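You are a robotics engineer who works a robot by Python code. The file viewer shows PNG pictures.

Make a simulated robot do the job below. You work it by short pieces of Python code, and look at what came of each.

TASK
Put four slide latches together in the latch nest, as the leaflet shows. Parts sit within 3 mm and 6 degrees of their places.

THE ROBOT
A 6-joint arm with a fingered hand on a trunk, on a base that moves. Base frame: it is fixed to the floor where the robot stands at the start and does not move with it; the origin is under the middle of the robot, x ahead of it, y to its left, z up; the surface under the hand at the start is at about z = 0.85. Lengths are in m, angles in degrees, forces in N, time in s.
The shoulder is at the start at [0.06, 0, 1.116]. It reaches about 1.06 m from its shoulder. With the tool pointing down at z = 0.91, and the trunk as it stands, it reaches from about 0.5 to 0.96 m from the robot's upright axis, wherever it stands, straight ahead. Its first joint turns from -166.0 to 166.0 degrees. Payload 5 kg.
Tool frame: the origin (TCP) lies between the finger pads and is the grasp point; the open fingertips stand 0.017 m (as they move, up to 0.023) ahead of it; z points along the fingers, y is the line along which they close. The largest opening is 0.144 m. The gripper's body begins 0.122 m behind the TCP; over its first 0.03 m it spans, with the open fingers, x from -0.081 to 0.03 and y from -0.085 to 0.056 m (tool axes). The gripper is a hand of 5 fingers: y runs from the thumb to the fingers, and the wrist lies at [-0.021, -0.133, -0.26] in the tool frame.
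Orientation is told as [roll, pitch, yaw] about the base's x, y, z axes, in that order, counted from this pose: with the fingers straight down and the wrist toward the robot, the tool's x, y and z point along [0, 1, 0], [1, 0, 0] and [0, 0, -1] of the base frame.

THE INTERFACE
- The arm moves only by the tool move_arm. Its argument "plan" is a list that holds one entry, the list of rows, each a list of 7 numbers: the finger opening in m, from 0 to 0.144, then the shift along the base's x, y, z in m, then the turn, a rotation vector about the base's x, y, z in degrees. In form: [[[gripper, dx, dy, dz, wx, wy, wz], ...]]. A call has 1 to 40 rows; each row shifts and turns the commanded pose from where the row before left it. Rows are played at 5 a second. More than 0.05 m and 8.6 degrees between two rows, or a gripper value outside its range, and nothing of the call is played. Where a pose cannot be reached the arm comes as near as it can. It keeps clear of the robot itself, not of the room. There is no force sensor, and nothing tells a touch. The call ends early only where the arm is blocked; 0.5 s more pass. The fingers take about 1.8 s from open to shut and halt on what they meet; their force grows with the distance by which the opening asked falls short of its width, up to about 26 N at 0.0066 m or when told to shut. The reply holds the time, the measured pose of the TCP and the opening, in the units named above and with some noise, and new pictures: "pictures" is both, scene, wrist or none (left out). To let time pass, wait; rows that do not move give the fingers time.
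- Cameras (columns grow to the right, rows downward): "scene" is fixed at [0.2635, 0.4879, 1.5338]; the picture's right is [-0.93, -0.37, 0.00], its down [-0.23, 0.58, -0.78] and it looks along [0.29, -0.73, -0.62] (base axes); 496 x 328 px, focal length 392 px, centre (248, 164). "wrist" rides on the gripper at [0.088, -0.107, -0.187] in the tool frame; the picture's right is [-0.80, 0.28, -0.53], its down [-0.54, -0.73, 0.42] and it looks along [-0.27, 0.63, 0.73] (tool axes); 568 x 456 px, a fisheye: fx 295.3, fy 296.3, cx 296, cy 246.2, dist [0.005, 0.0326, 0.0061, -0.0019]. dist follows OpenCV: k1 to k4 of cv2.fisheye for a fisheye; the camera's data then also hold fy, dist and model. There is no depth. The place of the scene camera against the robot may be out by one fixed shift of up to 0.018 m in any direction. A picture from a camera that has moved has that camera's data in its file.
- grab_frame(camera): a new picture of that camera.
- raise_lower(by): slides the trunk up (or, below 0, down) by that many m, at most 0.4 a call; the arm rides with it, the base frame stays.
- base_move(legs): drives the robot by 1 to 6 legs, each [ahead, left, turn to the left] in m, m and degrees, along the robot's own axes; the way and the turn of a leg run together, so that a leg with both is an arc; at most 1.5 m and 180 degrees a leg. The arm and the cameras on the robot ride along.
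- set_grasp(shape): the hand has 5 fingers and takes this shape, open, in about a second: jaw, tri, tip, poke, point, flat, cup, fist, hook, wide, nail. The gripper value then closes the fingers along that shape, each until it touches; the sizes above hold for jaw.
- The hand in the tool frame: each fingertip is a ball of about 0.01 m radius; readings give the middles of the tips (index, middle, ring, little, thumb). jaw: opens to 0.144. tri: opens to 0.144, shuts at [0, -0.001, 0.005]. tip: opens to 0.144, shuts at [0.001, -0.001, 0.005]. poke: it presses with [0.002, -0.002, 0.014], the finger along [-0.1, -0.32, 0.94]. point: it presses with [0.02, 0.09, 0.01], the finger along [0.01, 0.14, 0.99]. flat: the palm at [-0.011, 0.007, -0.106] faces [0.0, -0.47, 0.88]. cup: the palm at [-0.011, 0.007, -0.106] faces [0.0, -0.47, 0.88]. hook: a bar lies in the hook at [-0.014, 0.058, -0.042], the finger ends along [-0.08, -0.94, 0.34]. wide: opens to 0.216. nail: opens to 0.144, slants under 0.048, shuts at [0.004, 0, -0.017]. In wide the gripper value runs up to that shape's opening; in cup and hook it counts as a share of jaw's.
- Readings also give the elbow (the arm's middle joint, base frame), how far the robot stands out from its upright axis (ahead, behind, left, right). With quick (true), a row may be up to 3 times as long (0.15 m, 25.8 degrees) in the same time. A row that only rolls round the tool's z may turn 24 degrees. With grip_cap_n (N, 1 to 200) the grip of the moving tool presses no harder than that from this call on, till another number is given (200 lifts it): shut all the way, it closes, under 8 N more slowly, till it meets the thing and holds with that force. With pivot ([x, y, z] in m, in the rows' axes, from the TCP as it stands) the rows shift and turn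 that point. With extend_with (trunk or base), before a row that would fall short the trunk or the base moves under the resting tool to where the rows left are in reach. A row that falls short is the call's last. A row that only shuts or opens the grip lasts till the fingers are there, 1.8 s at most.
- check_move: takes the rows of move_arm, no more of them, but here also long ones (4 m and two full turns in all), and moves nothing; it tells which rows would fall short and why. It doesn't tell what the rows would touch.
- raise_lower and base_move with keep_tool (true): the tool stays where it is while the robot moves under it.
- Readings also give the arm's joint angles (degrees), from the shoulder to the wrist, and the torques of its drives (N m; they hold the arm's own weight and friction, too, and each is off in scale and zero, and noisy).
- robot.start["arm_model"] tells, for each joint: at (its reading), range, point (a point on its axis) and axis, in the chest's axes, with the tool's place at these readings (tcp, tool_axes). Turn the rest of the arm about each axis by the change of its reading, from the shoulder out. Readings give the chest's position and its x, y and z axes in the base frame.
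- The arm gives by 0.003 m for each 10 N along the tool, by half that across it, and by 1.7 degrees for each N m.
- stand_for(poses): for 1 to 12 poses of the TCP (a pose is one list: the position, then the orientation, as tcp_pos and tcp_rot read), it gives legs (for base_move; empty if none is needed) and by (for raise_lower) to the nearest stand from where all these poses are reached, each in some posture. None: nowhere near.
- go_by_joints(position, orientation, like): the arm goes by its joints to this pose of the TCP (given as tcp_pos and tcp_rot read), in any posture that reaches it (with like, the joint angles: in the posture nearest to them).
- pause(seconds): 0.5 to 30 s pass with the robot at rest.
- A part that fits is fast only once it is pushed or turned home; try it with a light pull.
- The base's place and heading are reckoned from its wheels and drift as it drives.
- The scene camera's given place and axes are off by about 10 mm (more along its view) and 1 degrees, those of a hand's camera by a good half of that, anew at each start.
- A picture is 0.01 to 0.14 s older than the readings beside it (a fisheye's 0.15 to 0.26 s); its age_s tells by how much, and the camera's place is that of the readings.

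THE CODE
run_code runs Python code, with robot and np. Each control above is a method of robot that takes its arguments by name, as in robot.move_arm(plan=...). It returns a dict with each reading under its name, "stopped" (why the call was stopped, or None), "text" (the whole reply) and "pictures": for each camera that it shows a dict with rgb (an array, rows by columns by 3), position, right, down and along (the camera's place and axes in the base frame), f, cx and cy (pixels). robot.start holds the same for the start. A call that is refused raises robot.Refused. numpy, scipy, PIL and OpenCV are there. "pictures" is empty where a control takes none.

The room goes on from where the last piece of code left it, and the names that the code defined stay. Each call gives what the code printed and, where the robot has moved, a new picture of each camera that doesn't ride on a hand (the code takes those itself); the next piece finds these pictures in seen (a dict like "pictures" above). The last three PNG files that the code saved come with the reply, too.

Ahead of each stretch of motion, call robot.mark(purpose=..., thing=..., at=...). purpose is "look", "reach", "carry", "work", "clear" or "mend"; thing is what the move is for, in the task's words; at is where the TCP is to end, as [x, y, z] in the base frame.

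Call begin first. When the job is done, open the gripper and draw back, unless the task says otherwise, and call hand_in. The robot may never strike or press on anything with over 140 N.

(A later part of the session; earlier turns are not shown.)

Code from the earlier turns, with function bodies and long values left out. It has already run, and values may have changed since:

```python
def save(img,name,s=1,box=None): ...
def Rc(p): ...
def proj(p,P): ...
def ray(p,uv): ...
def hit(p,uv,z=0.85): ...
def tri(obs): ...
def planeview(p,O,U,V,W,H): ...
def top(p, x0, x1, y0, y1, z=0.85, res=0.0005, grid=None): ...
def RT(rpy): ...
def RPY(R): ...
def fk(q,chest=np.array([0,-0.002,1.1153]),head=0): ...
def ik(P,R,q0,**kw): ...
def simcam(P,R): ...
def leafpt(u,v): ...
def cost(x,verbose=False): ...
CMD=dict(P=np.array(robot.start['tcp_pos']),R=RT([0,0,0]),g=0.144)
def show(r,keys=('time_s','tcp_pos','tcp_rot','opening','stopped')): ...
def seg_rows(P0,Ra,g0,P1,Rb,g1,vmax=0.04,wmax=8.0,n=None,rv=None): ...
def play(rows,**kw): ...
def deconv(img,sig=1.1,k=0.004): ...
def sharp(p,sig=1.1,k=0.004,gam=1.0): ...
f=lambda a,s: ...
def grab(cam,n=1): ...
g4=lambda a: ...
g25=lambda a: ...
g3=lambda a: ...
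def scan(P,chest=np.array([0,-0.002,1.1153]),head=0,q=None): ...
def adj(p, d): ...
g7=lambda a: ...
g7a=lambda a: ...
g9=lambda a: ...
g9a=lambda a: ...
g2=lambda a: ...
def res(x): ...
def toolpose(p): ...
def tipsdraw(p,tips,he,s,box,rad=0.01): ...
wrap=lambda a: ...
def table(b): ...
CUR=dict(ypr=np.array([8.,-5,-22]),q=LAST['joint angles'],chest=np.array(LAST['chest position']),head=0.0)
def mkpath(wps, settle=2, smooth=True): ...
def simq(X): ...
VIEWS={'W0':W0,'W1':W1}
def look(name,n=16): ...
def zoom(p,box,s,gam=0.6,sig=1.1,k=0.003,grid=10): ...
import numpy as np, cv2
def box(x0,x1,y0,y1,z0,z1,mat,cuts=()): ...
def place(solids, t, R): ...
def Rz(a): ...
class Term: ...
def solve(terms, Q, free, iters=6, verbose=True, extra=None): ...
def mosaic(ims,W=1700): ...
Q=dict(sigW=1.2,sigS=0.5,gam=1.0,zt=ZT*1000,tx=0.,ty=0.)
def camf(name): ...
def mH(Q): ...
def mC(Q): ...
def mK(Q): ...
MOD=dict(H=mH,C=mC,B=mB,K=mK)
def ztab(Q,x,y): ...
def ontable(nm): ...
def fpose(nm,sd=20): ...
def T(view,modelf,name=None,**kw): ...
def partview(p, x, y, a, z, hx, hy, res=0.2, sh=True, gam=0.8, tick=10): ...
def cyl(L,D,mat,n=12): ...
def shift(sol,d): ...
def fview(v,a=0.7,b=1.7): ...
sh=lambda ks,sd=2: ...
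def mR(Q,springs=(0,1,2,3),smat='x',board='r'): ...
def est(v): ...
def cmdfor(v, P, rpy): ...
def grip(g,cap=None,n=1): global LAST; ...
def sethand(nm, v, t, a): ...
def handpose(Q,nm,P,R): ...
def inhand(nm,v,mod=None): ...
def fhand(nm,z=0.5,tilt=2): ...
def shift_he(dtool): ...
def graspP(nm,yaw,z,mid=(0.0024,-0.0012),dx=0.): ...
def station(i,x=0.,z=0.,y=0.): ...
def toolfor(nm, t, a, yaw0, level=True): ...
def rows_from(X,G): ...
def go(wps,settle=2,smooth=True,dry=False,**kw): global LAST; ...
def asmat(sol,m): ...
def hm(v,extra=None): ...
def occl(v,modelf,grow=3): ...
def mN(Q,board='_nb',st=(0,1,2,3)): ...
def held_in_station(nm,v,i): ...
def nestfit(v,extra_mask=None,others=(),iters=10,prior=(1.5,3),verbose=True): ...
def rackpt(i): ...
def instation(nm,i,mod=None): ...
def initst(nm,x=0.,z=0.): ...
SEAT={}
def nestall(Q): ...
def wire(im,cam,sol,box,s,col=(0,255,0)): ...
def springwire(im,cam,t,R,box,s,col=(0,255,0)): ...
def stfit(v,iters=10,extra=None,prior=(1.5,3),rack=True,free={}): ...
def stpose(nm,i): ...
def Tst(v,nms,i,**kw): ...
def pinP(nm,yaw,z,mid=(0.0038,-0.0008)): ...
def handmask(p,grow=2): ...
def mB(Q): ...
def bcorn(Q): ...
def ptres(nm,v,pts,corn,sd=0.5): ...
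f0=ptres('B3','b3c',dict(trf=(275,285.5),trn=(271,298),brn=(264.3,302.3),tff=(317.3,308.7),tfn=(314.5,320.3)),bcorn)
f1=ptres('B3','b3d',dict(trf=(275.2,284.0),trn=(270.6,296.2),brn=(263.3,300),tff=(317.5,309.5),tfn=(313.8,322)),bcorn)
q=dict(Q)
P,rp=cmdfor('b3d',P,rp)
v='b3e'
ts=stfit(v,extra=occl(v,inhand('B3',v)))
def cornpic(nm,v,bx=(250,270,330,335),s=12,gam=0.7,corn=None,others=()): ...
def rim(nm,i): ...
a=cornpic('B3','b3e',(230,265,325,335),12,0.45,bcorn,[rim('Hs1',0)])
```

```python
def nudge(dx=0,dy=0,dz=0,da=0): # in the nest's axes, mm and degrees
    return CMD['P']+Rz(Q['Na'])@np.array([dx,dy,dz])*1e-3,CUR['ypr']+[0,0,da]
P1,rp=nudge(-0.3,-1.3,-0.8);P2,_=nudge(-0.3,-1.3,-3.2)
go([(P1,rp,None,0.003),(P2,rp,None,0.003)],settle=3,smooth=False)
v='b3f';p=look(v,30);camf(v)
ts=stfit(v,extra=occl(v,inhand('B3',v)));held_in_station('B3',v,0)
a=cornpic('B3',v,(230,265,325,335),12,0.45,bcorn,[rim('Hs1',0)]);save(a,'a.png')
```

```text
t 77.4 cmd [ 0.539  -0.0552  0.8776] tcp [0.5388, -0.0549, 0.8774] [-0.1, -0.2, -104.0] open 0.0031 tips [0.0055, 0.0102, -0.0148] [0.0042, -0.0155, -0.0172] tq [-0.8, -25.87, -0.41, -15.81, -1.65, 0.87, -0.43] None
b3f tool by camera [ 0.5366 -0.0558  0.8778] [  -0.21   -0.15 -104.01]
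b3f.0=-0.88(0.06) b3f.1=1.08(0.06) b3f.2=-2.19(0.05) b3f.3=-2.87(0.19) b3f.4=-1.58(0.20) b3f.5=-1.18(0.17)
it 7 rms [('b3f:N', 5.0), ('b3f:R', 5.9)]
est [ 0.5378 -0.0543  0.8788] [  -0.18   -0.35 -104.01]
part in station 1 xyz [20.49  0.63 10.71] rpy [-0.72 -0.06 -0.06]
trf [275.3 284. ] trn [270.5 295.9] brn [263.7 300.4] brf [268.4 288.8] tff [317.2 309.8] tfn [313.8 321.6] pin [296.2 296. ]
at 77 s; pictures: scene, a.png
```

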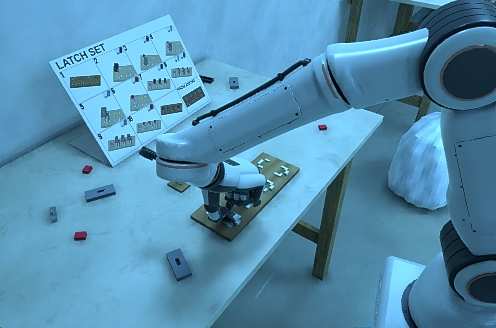

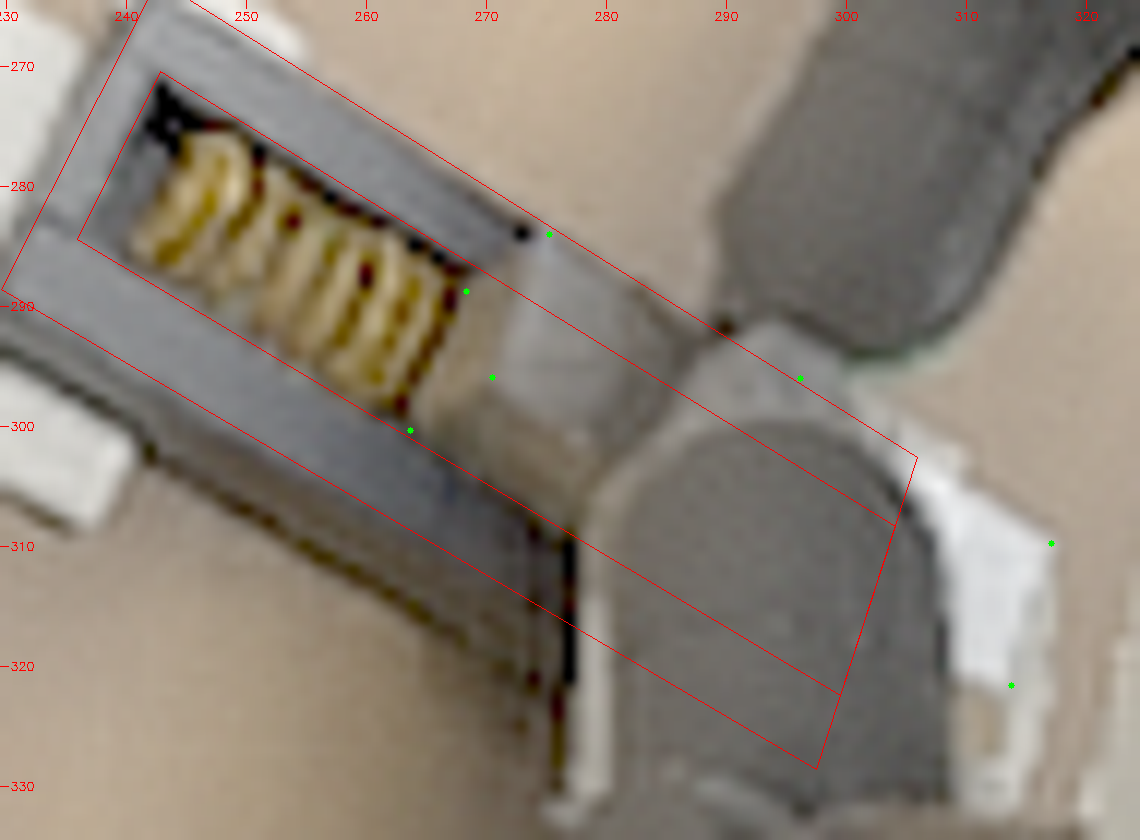

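```python
robot.mark(purpose='work',thing='bolt',at=[float(x) for x in nudge(-4,0,-8)[0]])
P1,rp=nudge(-4.0,-0.2,0)
go([(P1,rp,None,0.002)],settle=3,smooth=False)
v='b3g';p=look(v,30);camf(v);Q['Ss1x']=-17.5
ts=stfit(v,extra=occl(v,inhand('B3',v)),free={'Ss1x':(.3,None,2),'Hs1x':(.3,None,.5)});held_in_station('B3',v,0)
def stopbox(i): return lambda Q:place([mN(Q,'n',(i,))[2]],np.array([Q['Nx'],Q['Ny'],ztab(Q,Q['Nx'],Q['Ny'])])*1e-3,Rz(Q['Na']))
a=cornpic('B3',v,(235,265,330,340),12,0.55,bcorn,[rim('Hs1',0),stopbox(0)]);save(a,'a.png')
```

```text
t 78.7 cmd [ 0.543  -0.056   0.8776] tcp [0.5405, -0.0547, 0.8778] [-0.1, -0.2, -104.0] open 0.0031 tips [0.0055, 0.0102, -0.0148] [0.0042, -0.0155, -0.0172] tq [-1.73, -25.05, -0.28, -16.07, -1.94, 1.0, -0.39] None
b3g tool by camera [ 0.542  -0.055   0.8783] [  -0.13    0.   -104.02]
b3g.0=-0.51(0.07) b3g.1=0.47(0.06) b3g.2=0.02(0.05) b3g.3=-3.53(0.20) b3g.4=-5.37(0.23) b3g.5=0.23(0.18) Ss1x=-18.02(0.22) Hs1x=-0.89(0.10)
it 10 rms [('b3g:N', 4.8), ('b3g:R', 5.9)]
est [ 0.5414 -0.0554  0.8787] [  -0.3    -0.32 -104.03]
part in station 1 xyz [16.72  0.83 10.59] rpy [-0.74 -0.18 -0.08]
trf [275.3 284. ] trn [270.5 295.9] brn [263.7 300.4] brf [268.4 288.8] tff [317.2 309.8] tfn [313.8 321.6] pin [296.2 296. ]
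at 79 s; pictures: scene, a.png
```

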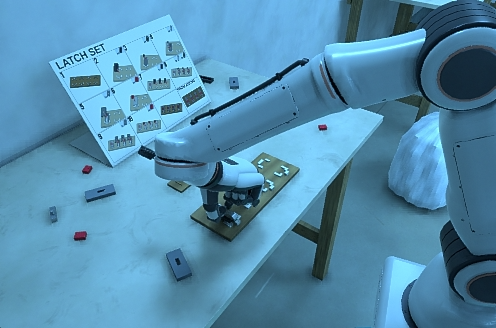

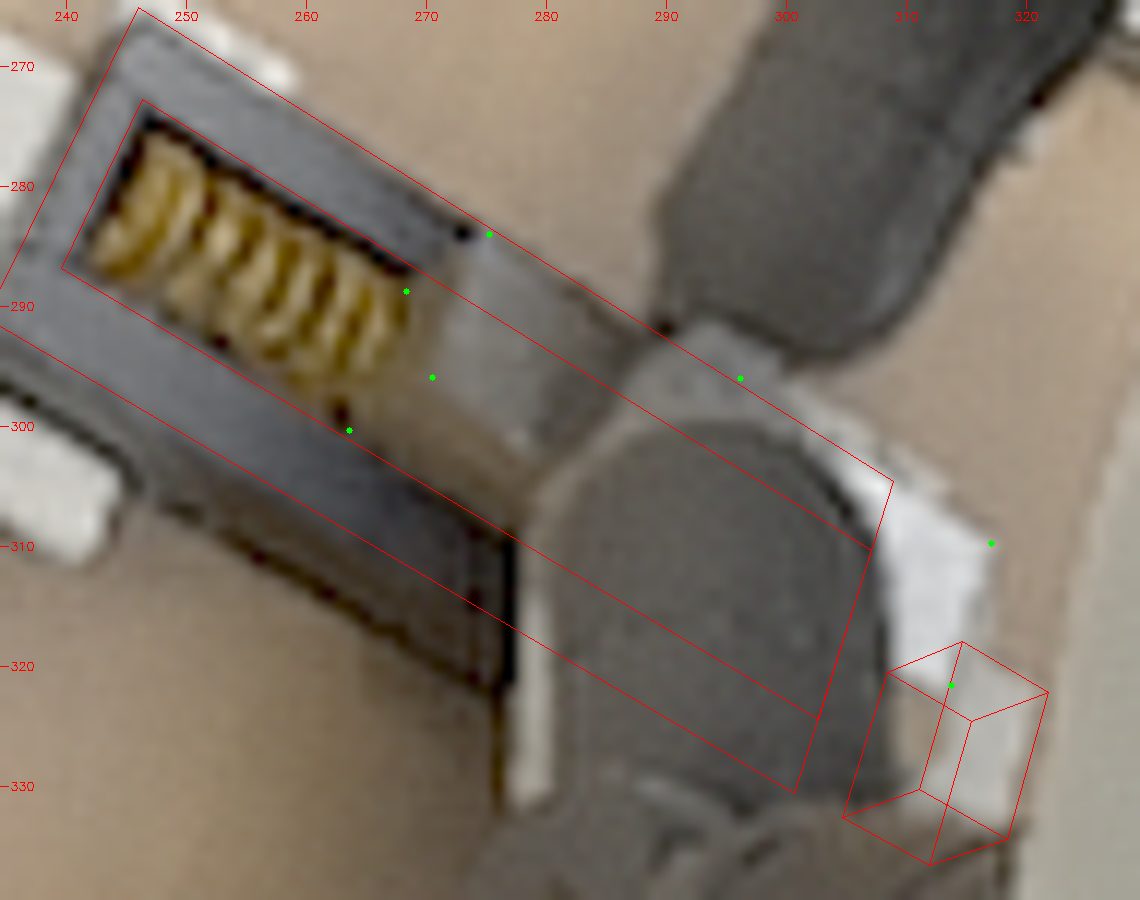

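```python
P1,rp=nudge(0,-0.2,-7.8)
go([(P1,rp,None,0.003)],settle=3,smooth=False)
v='b3h';p=look(v,30);camf(v)
ts=stfit(v,extra=occl(v,inhand('B3',v)),free={'Ss1x':(.3,None,2),'Hs1x':(.3,None,.5)});held_in_station('B3',v,0)
a=cornpic('B3',v,(235,260,335,335),11,0.55,bcorn,[rim('Hs1',0),stopbox(0)]);save(a,'a.png')
```

```text
t 80.0 cmd [ 0.543  -0.0558  0.8698] tcp [0.5414, -0.0546, 0.8702] [-0.1, -0.2, -104.0] open 0.0033 tips [0.0055, 0.0102, -0.0148] [0.0034, -0.0155, -0.017] tq [-1.62, -24.54, -0.43, -15.96, -1.67, 0.86, -0.51] None
b3h tool by camera [ 0.5426 -0.0551  0.8715] [-1.1000e-01 -3.0000e-02 -1.0401e+02]
b3h.0=0.21(0.06) b3h.1=1.39(0.06) b3h.2=0.08(0.06) b3h.3=-2.45(0.21) b3h.4=-4.00(0.22) b3h.5=0.03(0.19) Ss1x=-18.29(0.31) Hs1x=-0.59(0.09)
it 9 rms [('b3h:N', 4.9), ('b3h:R', 6.3)]
est [ 0.5413 -0.0546  0.8716] [  -0.24   -0.27 -104.03]
part in station 1 xyz [17.01  0.09  3.55] rpy [-0.8  -0.11 -0.07]
trf [275.3 284. ] trn [270.5 295.9] brn [263.7 300.4] brf [268.4 288.8] tff [317.2 309.8] tfn [313.8 321.6] pin [296.2 296. ]
at 81 s; pictures: scene, a.png
```

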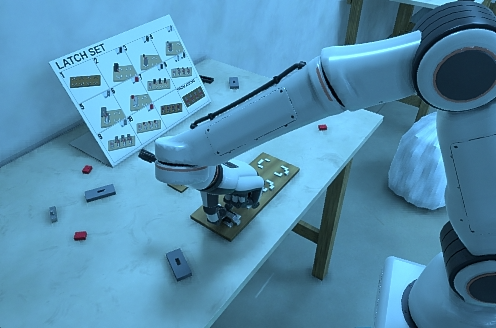

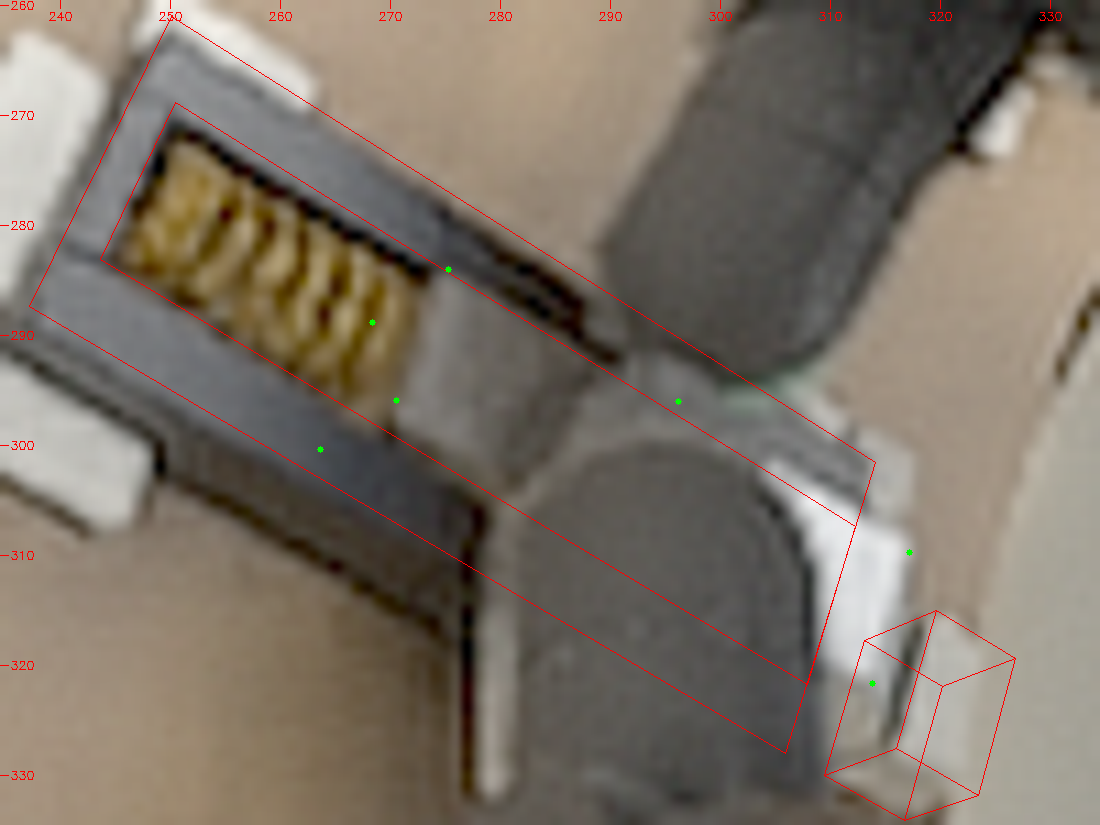

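```python
robot.mark(purpose='clear',thing='bolt',at=[float(v) for v in CMD['P']+[0,0,0.035]])
grip(0.016,None,1)
go([(CMD['P']+[0,0,0.014],CUR['ypr'],None,0.007),(CMD['P']+[-0.012,0.022,0.05],CUR['ypr']+[0,0,16],0.044,0.018)],settle=3)
v='b3i';p=look(v,40);camf(v)
initst('Bs1',17.,3.);SEAT['Bs1']=0
ts=stfit(v)
t=Tst(v,['Hs1','Ss1','Bs1'],0);solve([t],Q,{'Bs1x':(.3,None,2),'Bs1y':(.3,0,.5),'Bs1z':(.3,3,1),'Bs1a':(.7,0,.7),'Ss1x':(.3,None,2),**fpose('Hs1',.5)},iters=10)
save(mosaic([t.pic(5)],1500),'a.png');x0,y0,x1,y1=t.roi;save(zoom(p,(x0,y0,x1,y1),9,0.7,1.0,0.001),'b.png')
```

```text
t 82.2 tcp [0.5415, -0.0546, 0.8703] [-0.1, -0.2, -104.0] open 0.0164 tips [0.0039, 0.0189, -0.0164] [0.0027, -0.0189, -0.0176] tq [-0.77, -24.63, -0.23, -16.4, -1.68, 0.94, -0.53]
t 84.3 cmd [ 0.531  -0.0338  0.9198] tcp [0.5288, -0.0324, 0.9212] [0.0, 0.3, -87.9] open 0.0424 tips [0.0025, 0.032, -0.0156] [0.0021, -0.0346, -0.0183] tq [-0.74, -21.67, -0.69, -17.55, -1.84, 0.45, -0.53] None
b3i tool by camera [ 0.5307 -0.0322  0.9216] [ -0.11   0.35 -87.95]
b3i.0=-0.27(0.11) b3i.1=1.83(0.11) b3i.2=-0.07(0.09) b3i.3=-3.22(0.33) b3i.4=-4.23(0.33) b3i.5=-0.19(0.27)
it 10 rms [('b3i:N', 7.2), ('b3i:R', 5.9)]
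est [ 0.5295 -0.0317  0.9215] [-2.200e-01  7.000e-02 -8.796e+01]
Bs1x=17.15(0.07) Bs1y=-0.03(0.21) Bs1z=3.28(0.31) Bs1a=0.11(0.20) Ss1x=-17.54(0.32) Hs1x=-0.65(0.20) Hs1y=0.33(0.10) Hs1a=1.00(0.21)
it 6 rms [('b3i:st', 9.0)]
at 84 s; pictures: scene, a.png, b.png
```

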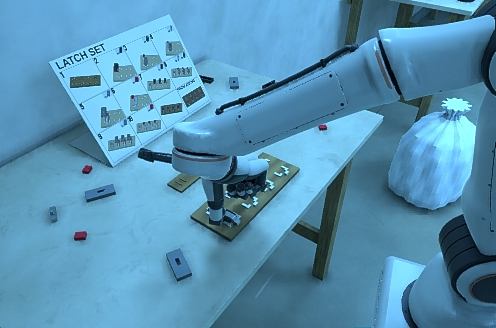

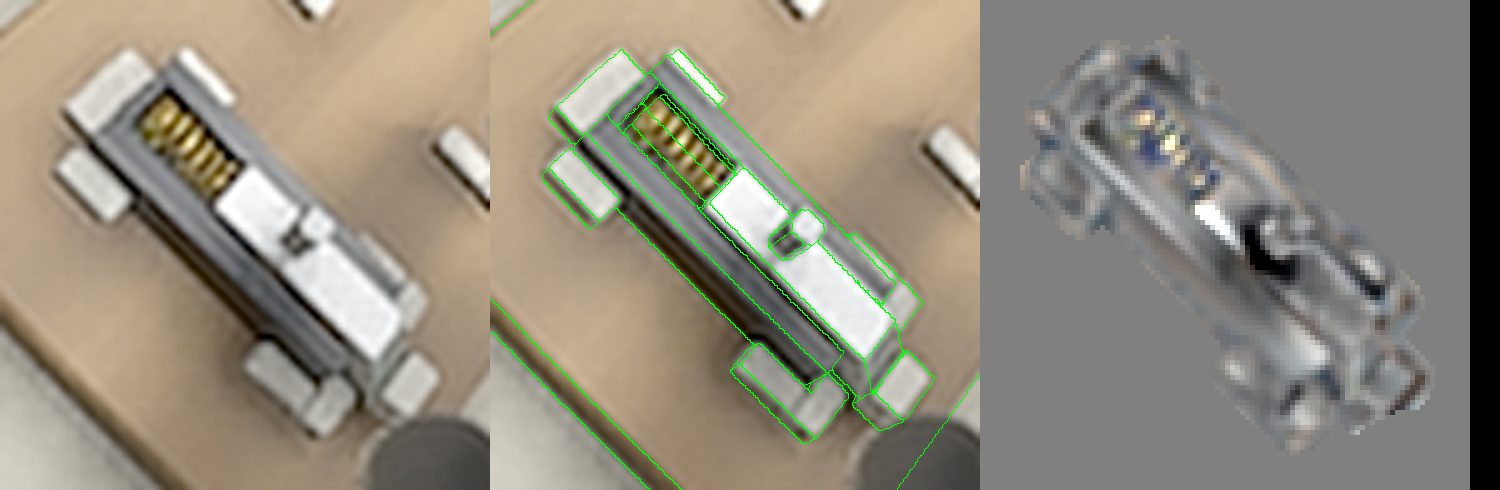

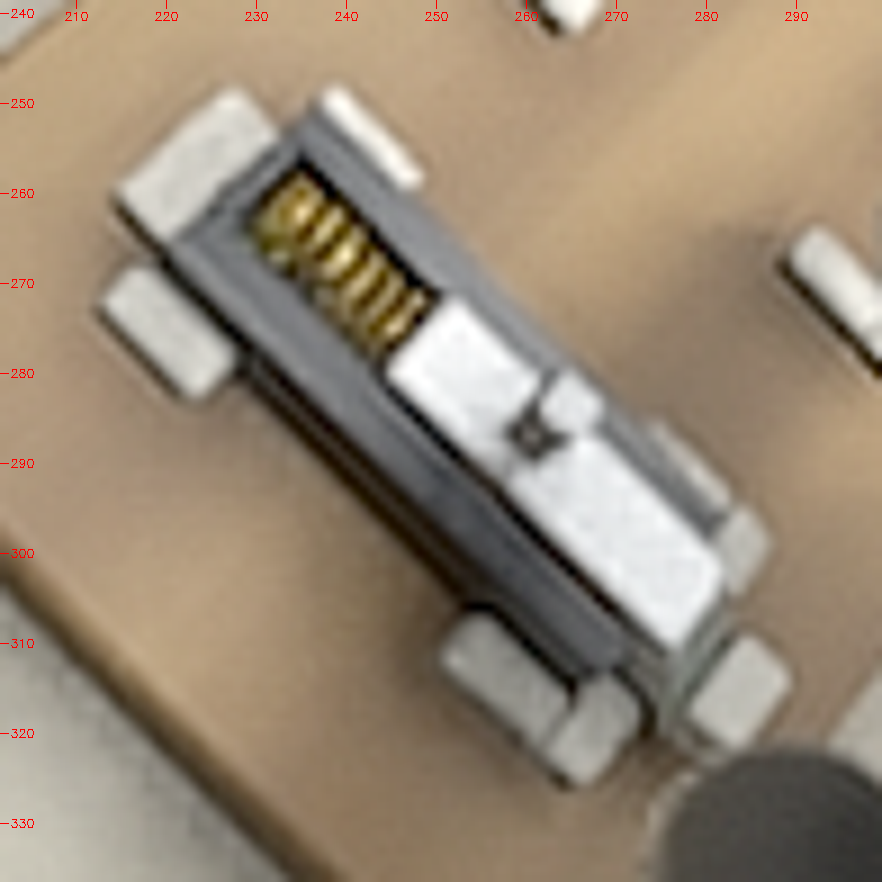

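```python
Q['Hs1a']=0.3
def mB(Q):
    L,W,H,P,w,h,C=[Q[k] for k in('bL','bW','bH','bP','bPW','bPH','bC')];r=w/2
    return [box(-L/2,L/2,-W/2,W/2,0,H,'b',[((.7071,0,.7071),(L/2+H-C)*.7071)]),box(P-r,P+r,-r,r,H,H+h,'bp')]
MOD['B']=mB;Q['bPW']=5.5
yaw=Q['C1a']+90;P=graspP('C1',yaw,0.872,(0.003,-0.0012));print(P,yaw)
robot.mark(purpose='reach',thing='cover',at=[float(P[0]),float(P[1]),0.845])
wp=[((0.59,0.02,0.95),(0,0,-30),None,0.04),((0.60,0.07,0.94),(0,0,20),None,0.04),(P+[0,0,0.015],(0,0,yaw),None,0.03),(P,(0,0,yaw),None,0.012)]
go(wp,dry=True);go(wp,settle=3)
v='c1a';p=look(v,30);camf(v)
save(sharp(p,1.0,0.003,0.8)['rgb'],'a.png',2)
ts=[T(v,ontable(nm),nm,margin=4) for nm in('C1','K3','B4')];solve(ts,Q,fview(v,1.5,3),iters=12);print(est(v)[0],RPY(est(v)[1]))
save(mosaic([ts[0].pic(5)],1500),'b.png')
```

```text
[0.5876921 0.0959769 0.872    ] 48.91805785176678
rows 30 err 0.0 max step [ 1.  2.  0.  1. 10.  5. 14.] min [ -13.   -2.    0.  114.  -63.   27. -100.] max [  3.  12.   0. 122.  39.  84.  93.] end [   3.   12.    0.  117.   39.   44. -100.]
t 90.6 cmd [0.5877 0.096  0.872 ] tcp [0.5859, 0.0966, 0.8719] [0.0, 0.2, 48.6] open 0.0424 tips [0.0025, 0.032, -0.0156] [0.0021, -0.0346, -0.0183] tq [-1.16, -24.6, -0.33, -17.92, 1.69, 0.82, -0.41] None
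c1a tool by camera [0.5862 0.0969 0.8728] [ 0.06  0.07 48.55]
c1a.0=0.44(0.51) c1a.1=-0.68(0.49) c1a.2=0.26(0.59) c1a.3=2.74(1.96) c1a.4=-0.27(2.03) c1a.5=-1.43(1.94)
it 12 rms [('c1a:C1', 2.1), ('c1a:K3', -1.0), ('c1a:B4', -1.0)]
[0.5866056  0.09685611 0.87293343] [ 0.05801556  0.16566098 48.39859033]
at 91 s; pictures: scene, a.png, b.png
```

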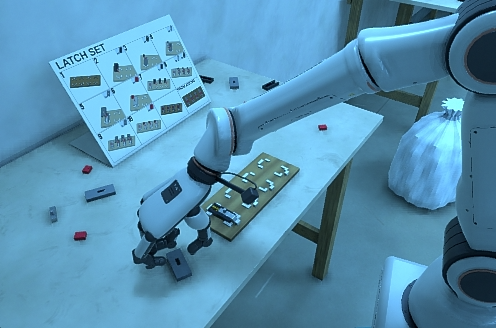

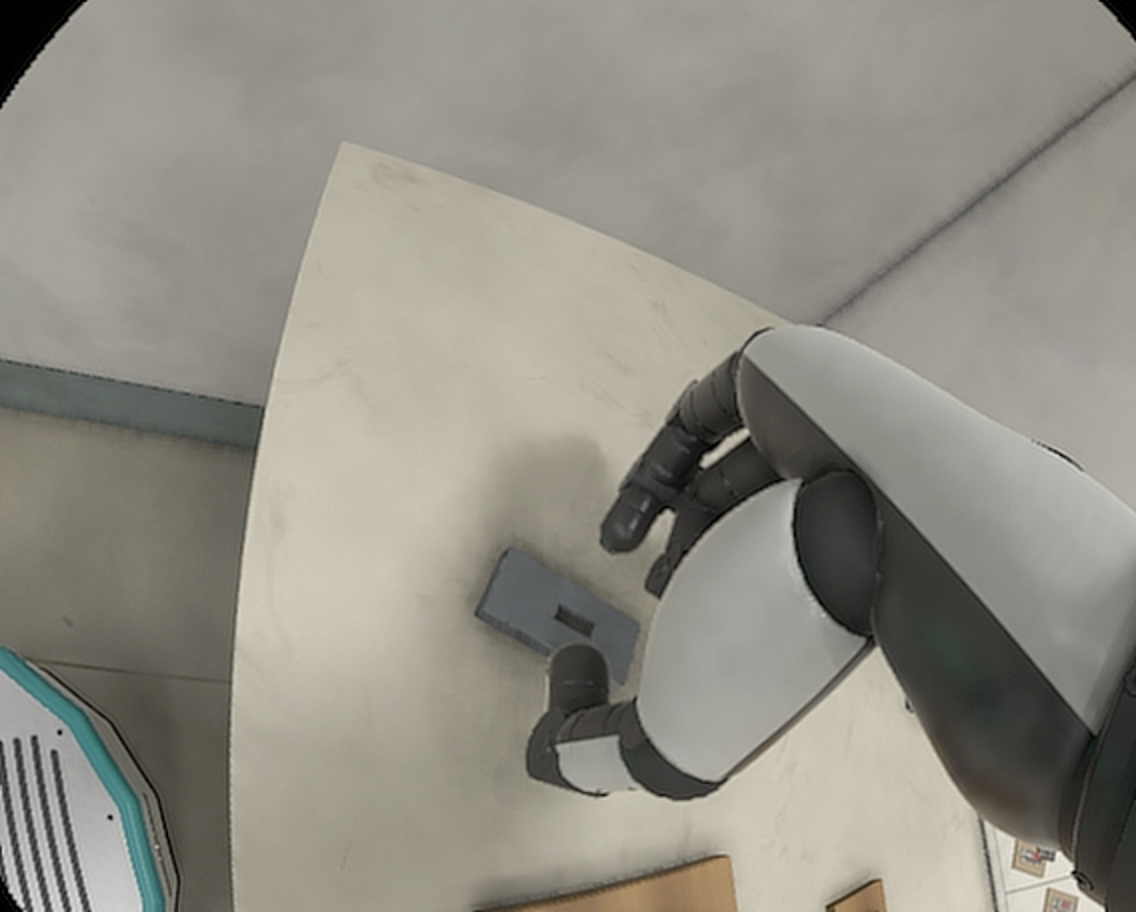

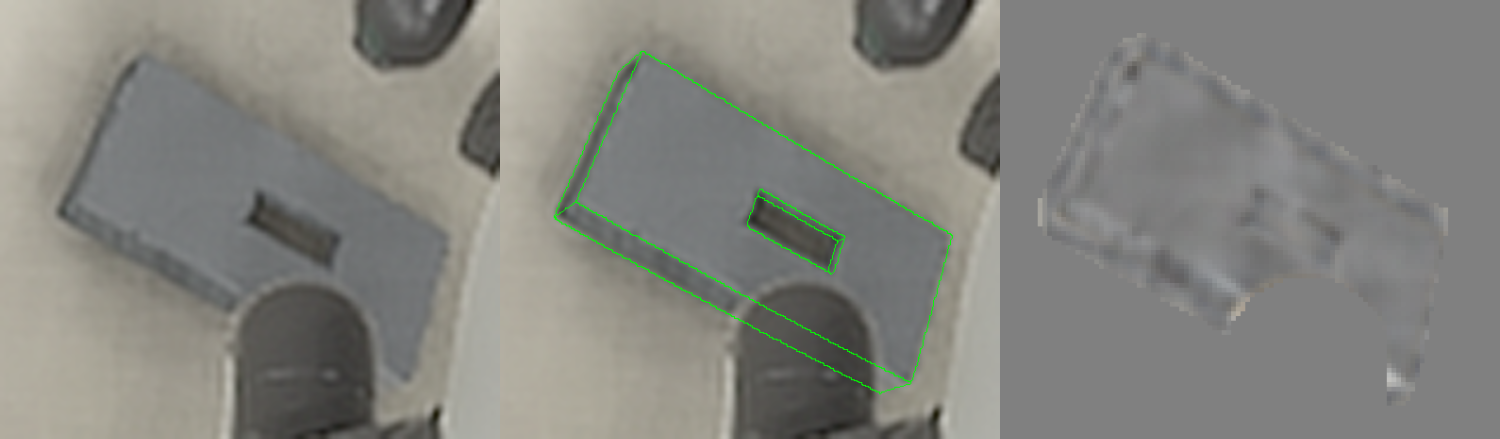

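```python
P,rp=cmdfor('c1a',graspP('C1',yaw,0.8445,(0.003,-0.0013)),[0,0,yaw]);print(P,rp)
go([(P+[0,0,0.010],rp,None,0.009),(P,rp,None,0.005)],settle=2)
v='c1b';p=look(v,16);camf(v)
ts=[T(v,ontable('C1'),'C1',margin=4)];solve(ts,Q,fview(v,1.5,3),iters=12);print(est(v)[0],RPY(est(v)[1]))
sethand('C1',v,[Q['C1x'],Q['C1y'],Q['zt']],Q['C1a']);print({k:round(Q['C1h'+k],2) for k in 'xyzrpa'})
```

```text
[0.58884433 0.09517306 0.84356657] [-0.05801556 -0.16566098 49.43752537]
t 92.7 cmd [0.5888 0.0952 0.8436] tcp [0.5882, 0.0962, 0.8439] [0.1, 0.0, 49.4] open 0.0429 tips [0.0025, 0.032, -0.0156] [0.0021, -0.0346, -0.0183] tq [-1.54, -24.3, -0.48, -16.17, 1.35, 0.86, -0.44] None
c1b tool by camera [0.5893 0.0956 0.8466] [ 0.12 -0.09 49.39]
c1b.0=-0.16(0.41) c1b.1=-0.41(0.41) c1b.2=0.53(0.60) c1b.3=1.65(1.80) c1b.4=3.06(1.83) c1b.5=-1.08(1.70)
it 12 rms [('c1b:C1', 1.9)]
[0.58889385 0.09607097 0.84578061] [ 0.25941078  0.0672161  49.37309419]
{'x': -2.03, 'y': 3.88, 'z': 4.2, 'r': 0.07, 'p': -0.26, 'a': -90.46}
at 93 s; pictures: scene
```

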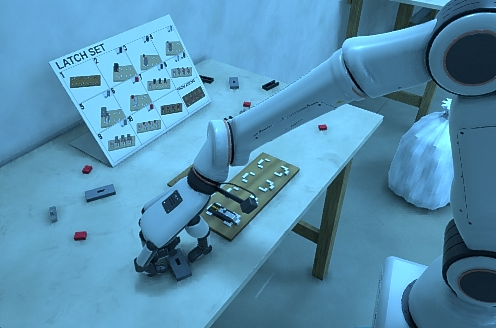

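```python
grip(0.0,10,1)
robot.mark(purpose='carry',thing='cover',at=[0.553,-0.057,0.862])
go([(CMD['P']+[0,0,0.016],CUR['ypr'],None,0.008),(CMD['P']+[0.003,-0.003,0.045],CUR['ypr']+[0,0,-6],None,0.016)],settle=2)
v='c1c';p=look(v,30);camf(v)
Q['C1hz']=5.0
th=T(v,inhand('C1',v),'C1h',margin=3);solve([th],Q,fhand('C1',0.7,3),iters=15)
save(mosaic([th.pic(6)],1500),'a.png')
```

```text
t 94.2 tcp [0.5876, 0.0958, 0.8439] [0.0, 0.0, 49.3] open 0.0281 tips [0.0025, 0.0227, -0.0166] [0.0027, -0.0257, -0.0189] tq [-0.98, -24.64, -0.8, -16.16, 1.68, 0.83, -0.45]
t 96.0 cmd [0.5918 0.0922 0.8886] tcp [0.5912, 0.0941, 0.8889] [0.1, -0.2, 43.3] open 0.0274 tips [0.0025, 0.0227, -0.0166] [0.003, -0.0252, -0.0187] tq [-1.15, -24.63, -1.04, -18.49, 1.53, 0.59, -0.5] None
c1c tool by camera [0.5907 0.0938 0.8896] [ 0.23 -0.12 43.37]
C1hx=-0.41(0.23) C1hy=4.06(0.18) C1hz=3.95(0.35) C1ha=-88.78(0.33) C1hr=0.78(0.66) C1hp=1.34(0.55)
it 15 rms [('c1c:C1h', 2.6)]
at 96 s; pictures: scene, a.png
```

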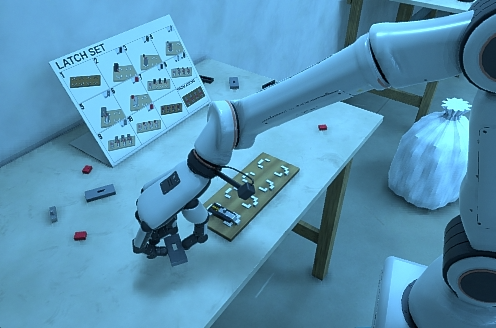

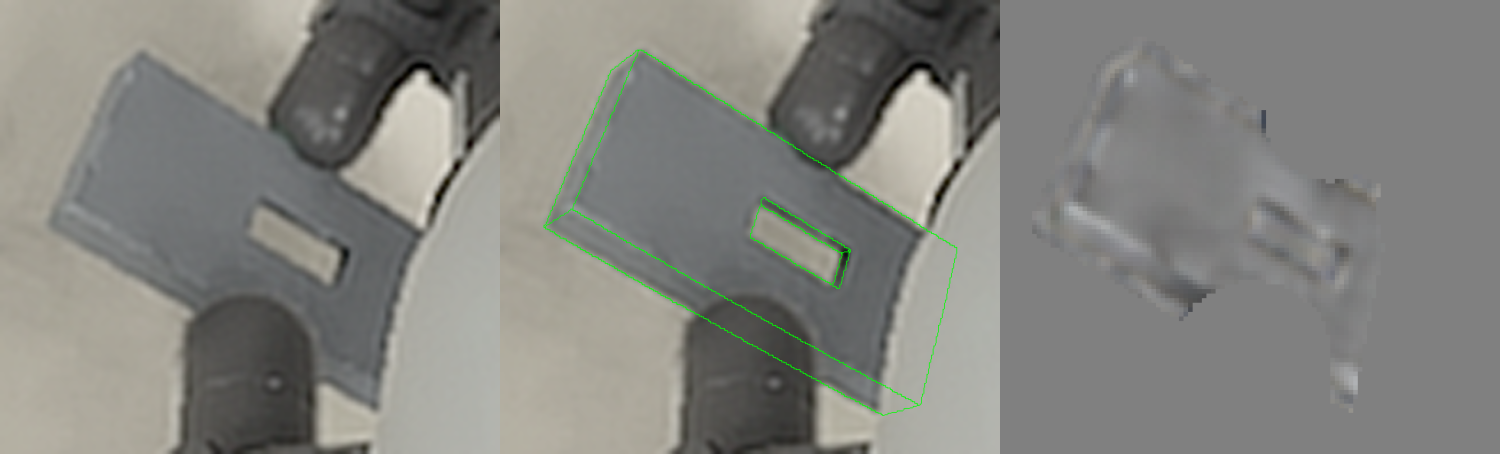

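```python
F=fhand('C1',0.25,3);F['C1hz']=(.3,4.6,.25);solve([th],Q,F,iters=8)
P,rp=toolfor('C1',station(0,x=-0.5,y=0.3,z=28),Q['Na'],-104,False);P+=np.array([0.001,-0.0018,-0.0015]);print(P,rp)
go([((0.605,0.06,0.93),(0,0,10),None,0.04),((0.585,-0.01,0.93),(0,0,-50),None,0.04),(P+[0,0,0.015],rp,None,0.03),(P,rp,None,0.008)],settle=3)
v='c1d';p=look(v,30);camf(v)
ts=stfit(v,extra=occl(v,inhand('C1',v)))
th2=T(v,inhand('C1',v),'C1h',margin=2,bgstep=4);th2.lin(Q,[],{},False);held_in_station('C1',v,0)
save(mosaic([th2.pic(6)],1500),'a.png');save(cornpic('C1',v,(230,250,335,345),10,0.7,None,[rim('Hs1',0)]),'b.png')
```

```text
C1hx=-0.71(0.16) C1hy=4.29(0.13) C1hz=4.42(0.21) C1ha=-88.55(0.34) C1hr=0.69(0.61) C1hp=1.73(0.56)
it 8 rms [('c1c:C1h', 2.7)]
[ 0.55301408 -0.05850246  0.88310075] [   0.            0.         -105.83279067]
t 102.5 cmd [ 0.553  -0.0585  0.8831] tcp [0.5519, -0.059, 0.8839] [-0.1, -0.3, -105.7] open 0.0273 tips [0.0025, 0.0227, -0.0166] [0.003, -0.0252, -0.0187] tq [-1.42, -26.13, -0.18, -15.88, -1.78, 0.75, -0.43] None
c1d tool by camera [ 0.553  -0.0572  0.8855] [-3.0000e-02 -1.6000e-01 -1.0585e+02]
c1d.0=-0.06(0.09) c1d.1=0.33(0.08) c1d.2=0.80(0.07) c1d.3=-1.20(0.27) c1d.4=-4.51(0.28) c1d.5=1.83(0.22)
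it 7 rms [('c1d:N', 4.8), ('c1d:R', 5.9)]
est [ 0.5517 -0.0576  0.8855] [  -0.26   -0.33 -105.85]
part in station 1 xyz [-0.46  1.26 28.84] rpy [ 1.01  1.46 -0.01]
at 103 s; pictures: scene, a.png, b.png
```

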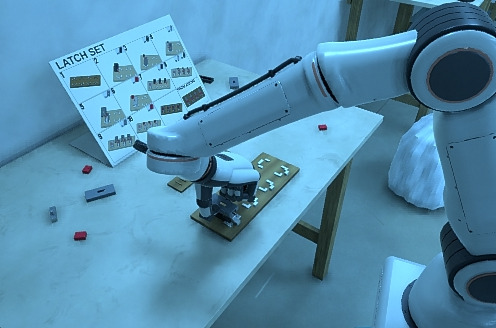

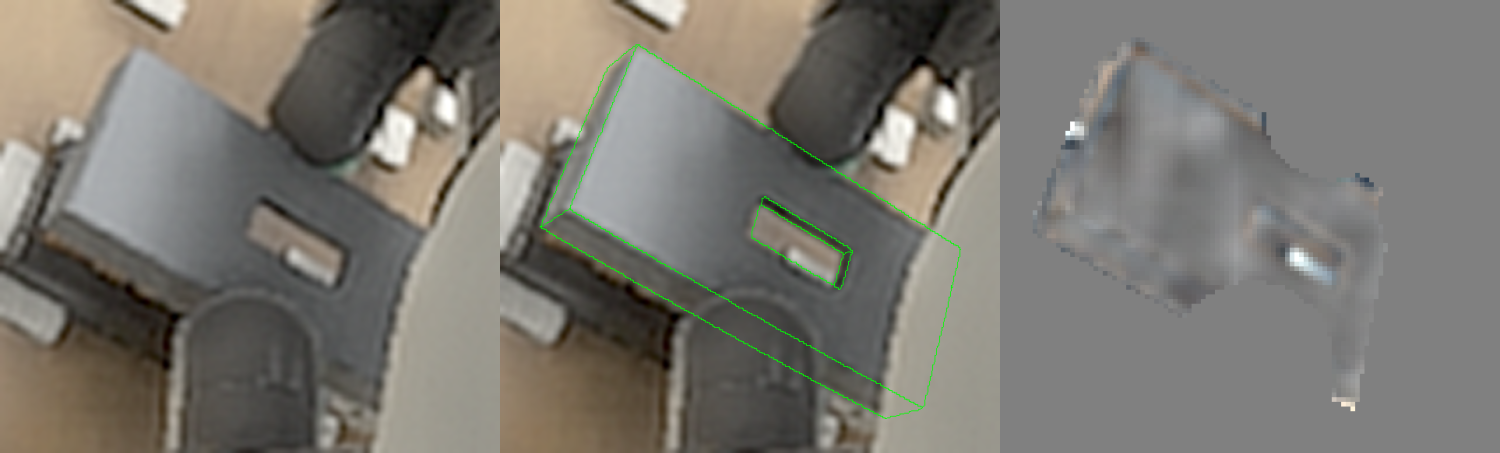

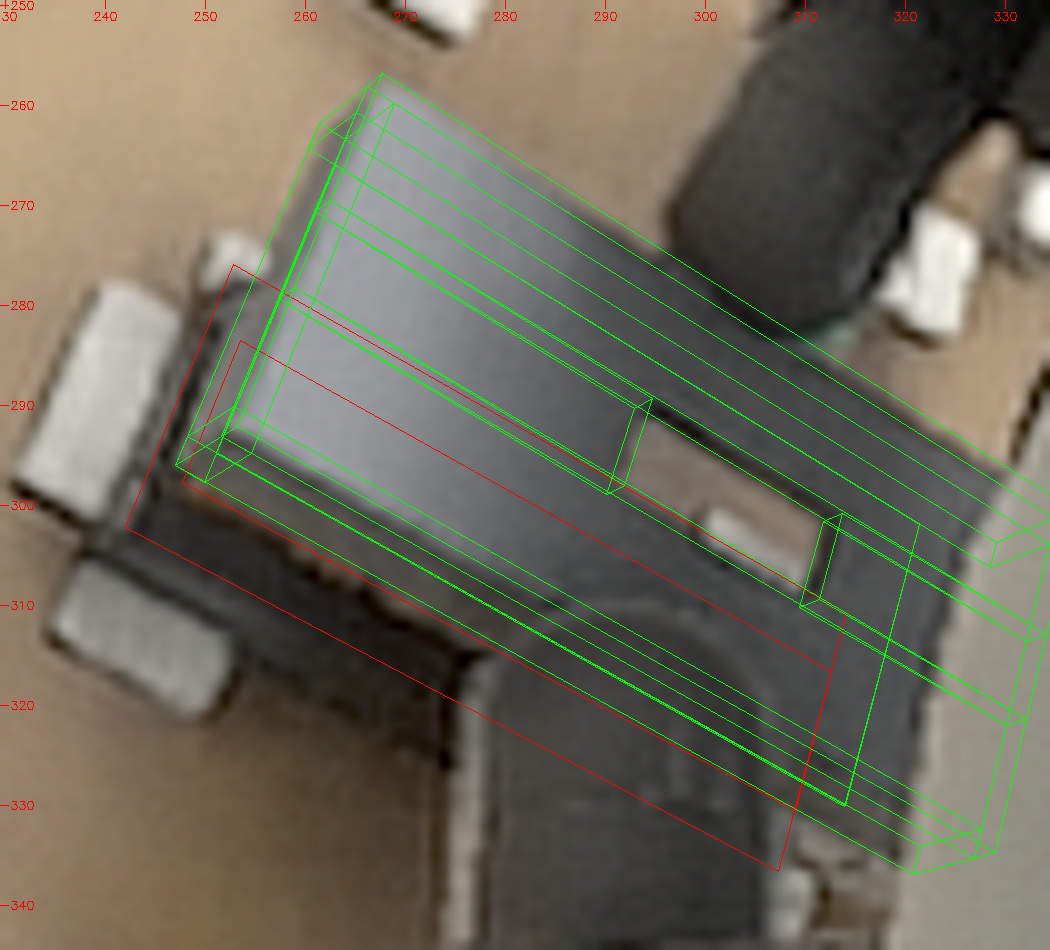

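```python
F['C1hz']=(.3,4.6,.25);solve([th,th2],Q,F,iters=8)
P,rp=toolfor('C1',station(0,x=-0.5,y=0.25,z=17.5),Q['Na'],-104,False);P,rp=cmdfor('c1d',P,rp)
go([(P,rp,None,0.005)],settle=3)
v='c1e';p=look(v,30);camf(v)
ts=stfit(v,extra=occl(v,inhand('C1',v)));held_in_station('C1',v,0)
def coverwire(Q):
    L,W,H=Q['cL'],Q['cW'],Q['cH'];return [box(-L/2,L/2,-W/2,W/2,0,H,'c'),box(Q['cS0'],Q['cS1'],-Q['cSW']/2,Q['cSW']/2,H,H,'c')]
def pinw(nm,i): return lambda Q:instation(nm,i)(Q)[1:]
def ovl(v,items,bx=(235,250,335,345),s=10,gam=0.7):
    im=zoom(VIEWS[v],bx,s,gam,1.0,0.001)
    for f,col in items: im=wire(im,camf(v)(Q),f(Q),bx,s,col)
    return im
G_,R_=(0,255,0),(255,0,0)
save(ovl(v,[(inhand('C1',v,coverwire),G_),(rim('Hs1',0),R_),(pinw('Bs1',0),R_)]),'b.png')
```

```text
C1hx=-0.49(0.13) C1hy=4.08(0.11) C1hz=4.09(0.18) C1ha=-88.66(0.17) C1hr=1.34(0.32) C1hp=1.73(0.28)
it 5 rms [('c1c:C1h', 2.7), ('c1d:C1h', 4.0)]
t 104.2 cmd [ 0.5536 -0.0574  0.8721] tcp [0.552, -0.0567, 0.8716] [0.2, 0.1, -105.8] open 0.0273 tips [0.0025, 0.0227, -0.0166] [0.003, -0.0252, -0.0187] tq [-1.24, -25.98, -0.58, -16.62, -1.65, 0.91, -0.44] None
c1e tool by camera [ 0.5524 -0.056   0.8729] [   0.28    0.12 -105.76]
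c1e.0=-0.27(0.08) c1e.1=0.46(0.07) c1e.2=-0.51(0.06) c1e.3=-1.81(0.25) c1e.4=-4.42(0.26) c1e.5=-0.27(0.20)
it 6 rms [('c1e:N', 4.8), ('c1e:R', 6.1)]
est [ 0.552  -0.0557  0.8736] [   0.14   -0.11 -105.82]
part in station 1 xyz [-1.000e-02 -4.300e-01  1.671e+01] rpy [ 1.44  1.87 -0.09]
at 104 s; pictures: scene, b.png
```

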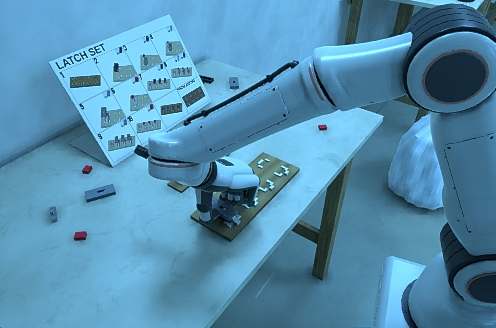

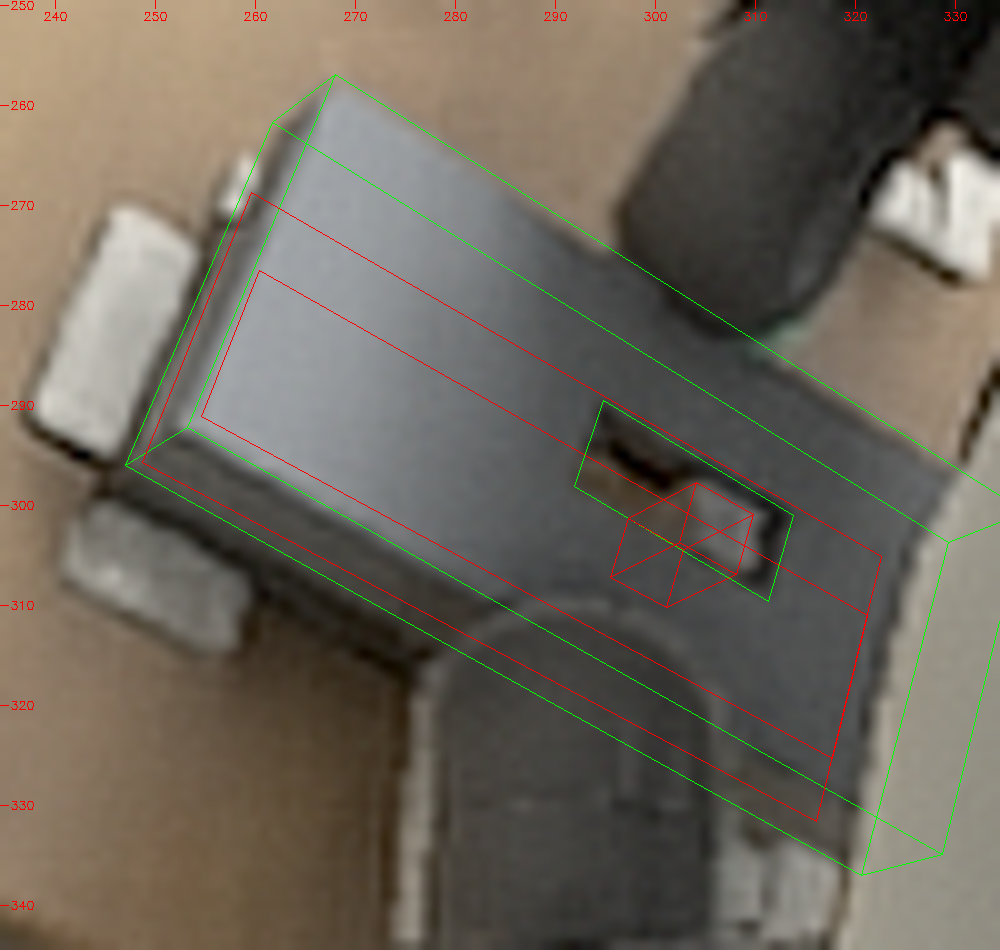

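```python
P1,rp=nudge(-0.4,0.5,-2.5);P2,_=nudge(-0.4,0.5,-9.0)
go([(P1,rp,None,0.003),(P2,rp,None,0.003)],settle=3,smooth=False)
v='c1f';p=look(v,30);camf(v)
ts=stfit(v,extra=occl(v,inhand('C1',v)));held_in_station('C1',v,0)
save(ovl(v,[(inhand('C1',v,coverwire),G_),(rim('Hs1',0),R_),(pinw('Bs1',0),R_)]),'b.png')
```

```text
t 105.7 cmd [ 0.5539 -0.0579  0.8631] tcp [0.553, -0.0572, 0.8657] [0.4, 0.2, -105.8] open 0.0281 tips [0.0039, 0.0227, -0.0173] [0.0035, -0.0257, -0.0191] tq [-1.99, -22.98, -1.11, -13.4, -0.87, 0.6, -0.64] None
c1f tool by camera [ 0.5527 -0.0556  0.8674] [ 4.3000e-01  6.0000e-02 -1.0577e+02]
c1f.0=-1.13(0.08) c1f.1=-0.55(0.07) c1f.2=0.47(0.06) c1f.3=-1.76(0.24) c1f.4=-3.02(0.26) c1f.5=-0.05(0.21)
it 7 rms [('c1f:N', 4.8), ('c1f:R', 6.1)]
est [ 0.5532 -0.0567  0.8672] [   0.34   -0.11 -105.79]
part in station 1 xyz [-1.41  0.22 10.28] rpy [ 1.45  2.07 -0.06]
at 106 s; pictures: scene, b.png
```

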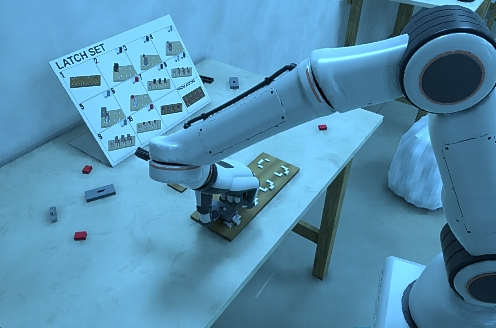

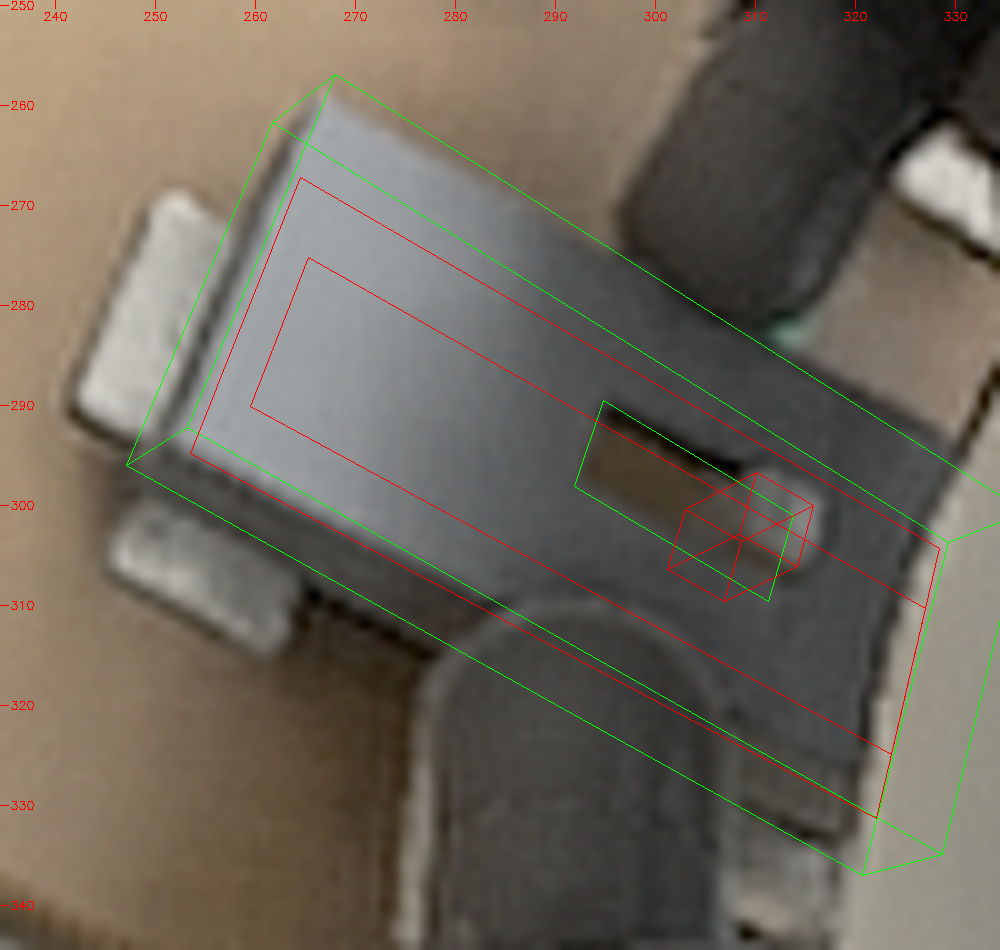

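```python
HC0={k:Q[k] for k in Q if k.startswith('C1h')}
def covfit(nm,v,i,pin,z=1.0,tilt=5):
    ex=occl(v,pinw(pin,i),2);mk=handmask(VIEWS[v],2)|ex
    def f(Q):
        return inhand(nm,v)(Q)+place(mN(Q,'_nb',(i,)),np.array([Q['Nx'],Q['Ny'],ztab(Q,Q['Nx'],Q['Ny'])])*1e-3,Rz(Q['Na']))+instation('Hs%d'%(i+1),i)(Q)
    t=T(v,f,'c',mask=mk,margin=3);solve([t],Q,fhand(nm,z,tilt),iters=15);held_in_station(nm,v,i);return t
t=covfit('C1','c1f',0,'Bs1',0.7)
save(mosaic([t.pic(5)],1500),'a.png')
save(ovl('c1f',[(inhand('C1','c1f',coverwire),G_)]),'b.png')
```

```text
C1hx=-0.35(0.30) C1hy=2.77(0.14) C1hz=3.73(0.42) C1ha=-88.01(0.28) C1hr=-0.07(0.55) C1hp=-2.16(0.54)
it 8 rms [('c1f:c', 4.9)]
part in station 1 xyz [-0.1   0.32  9.92] rpy [ 0.05 -1.83  0.57]
at 106 s; pictures: a.png, b.png
```

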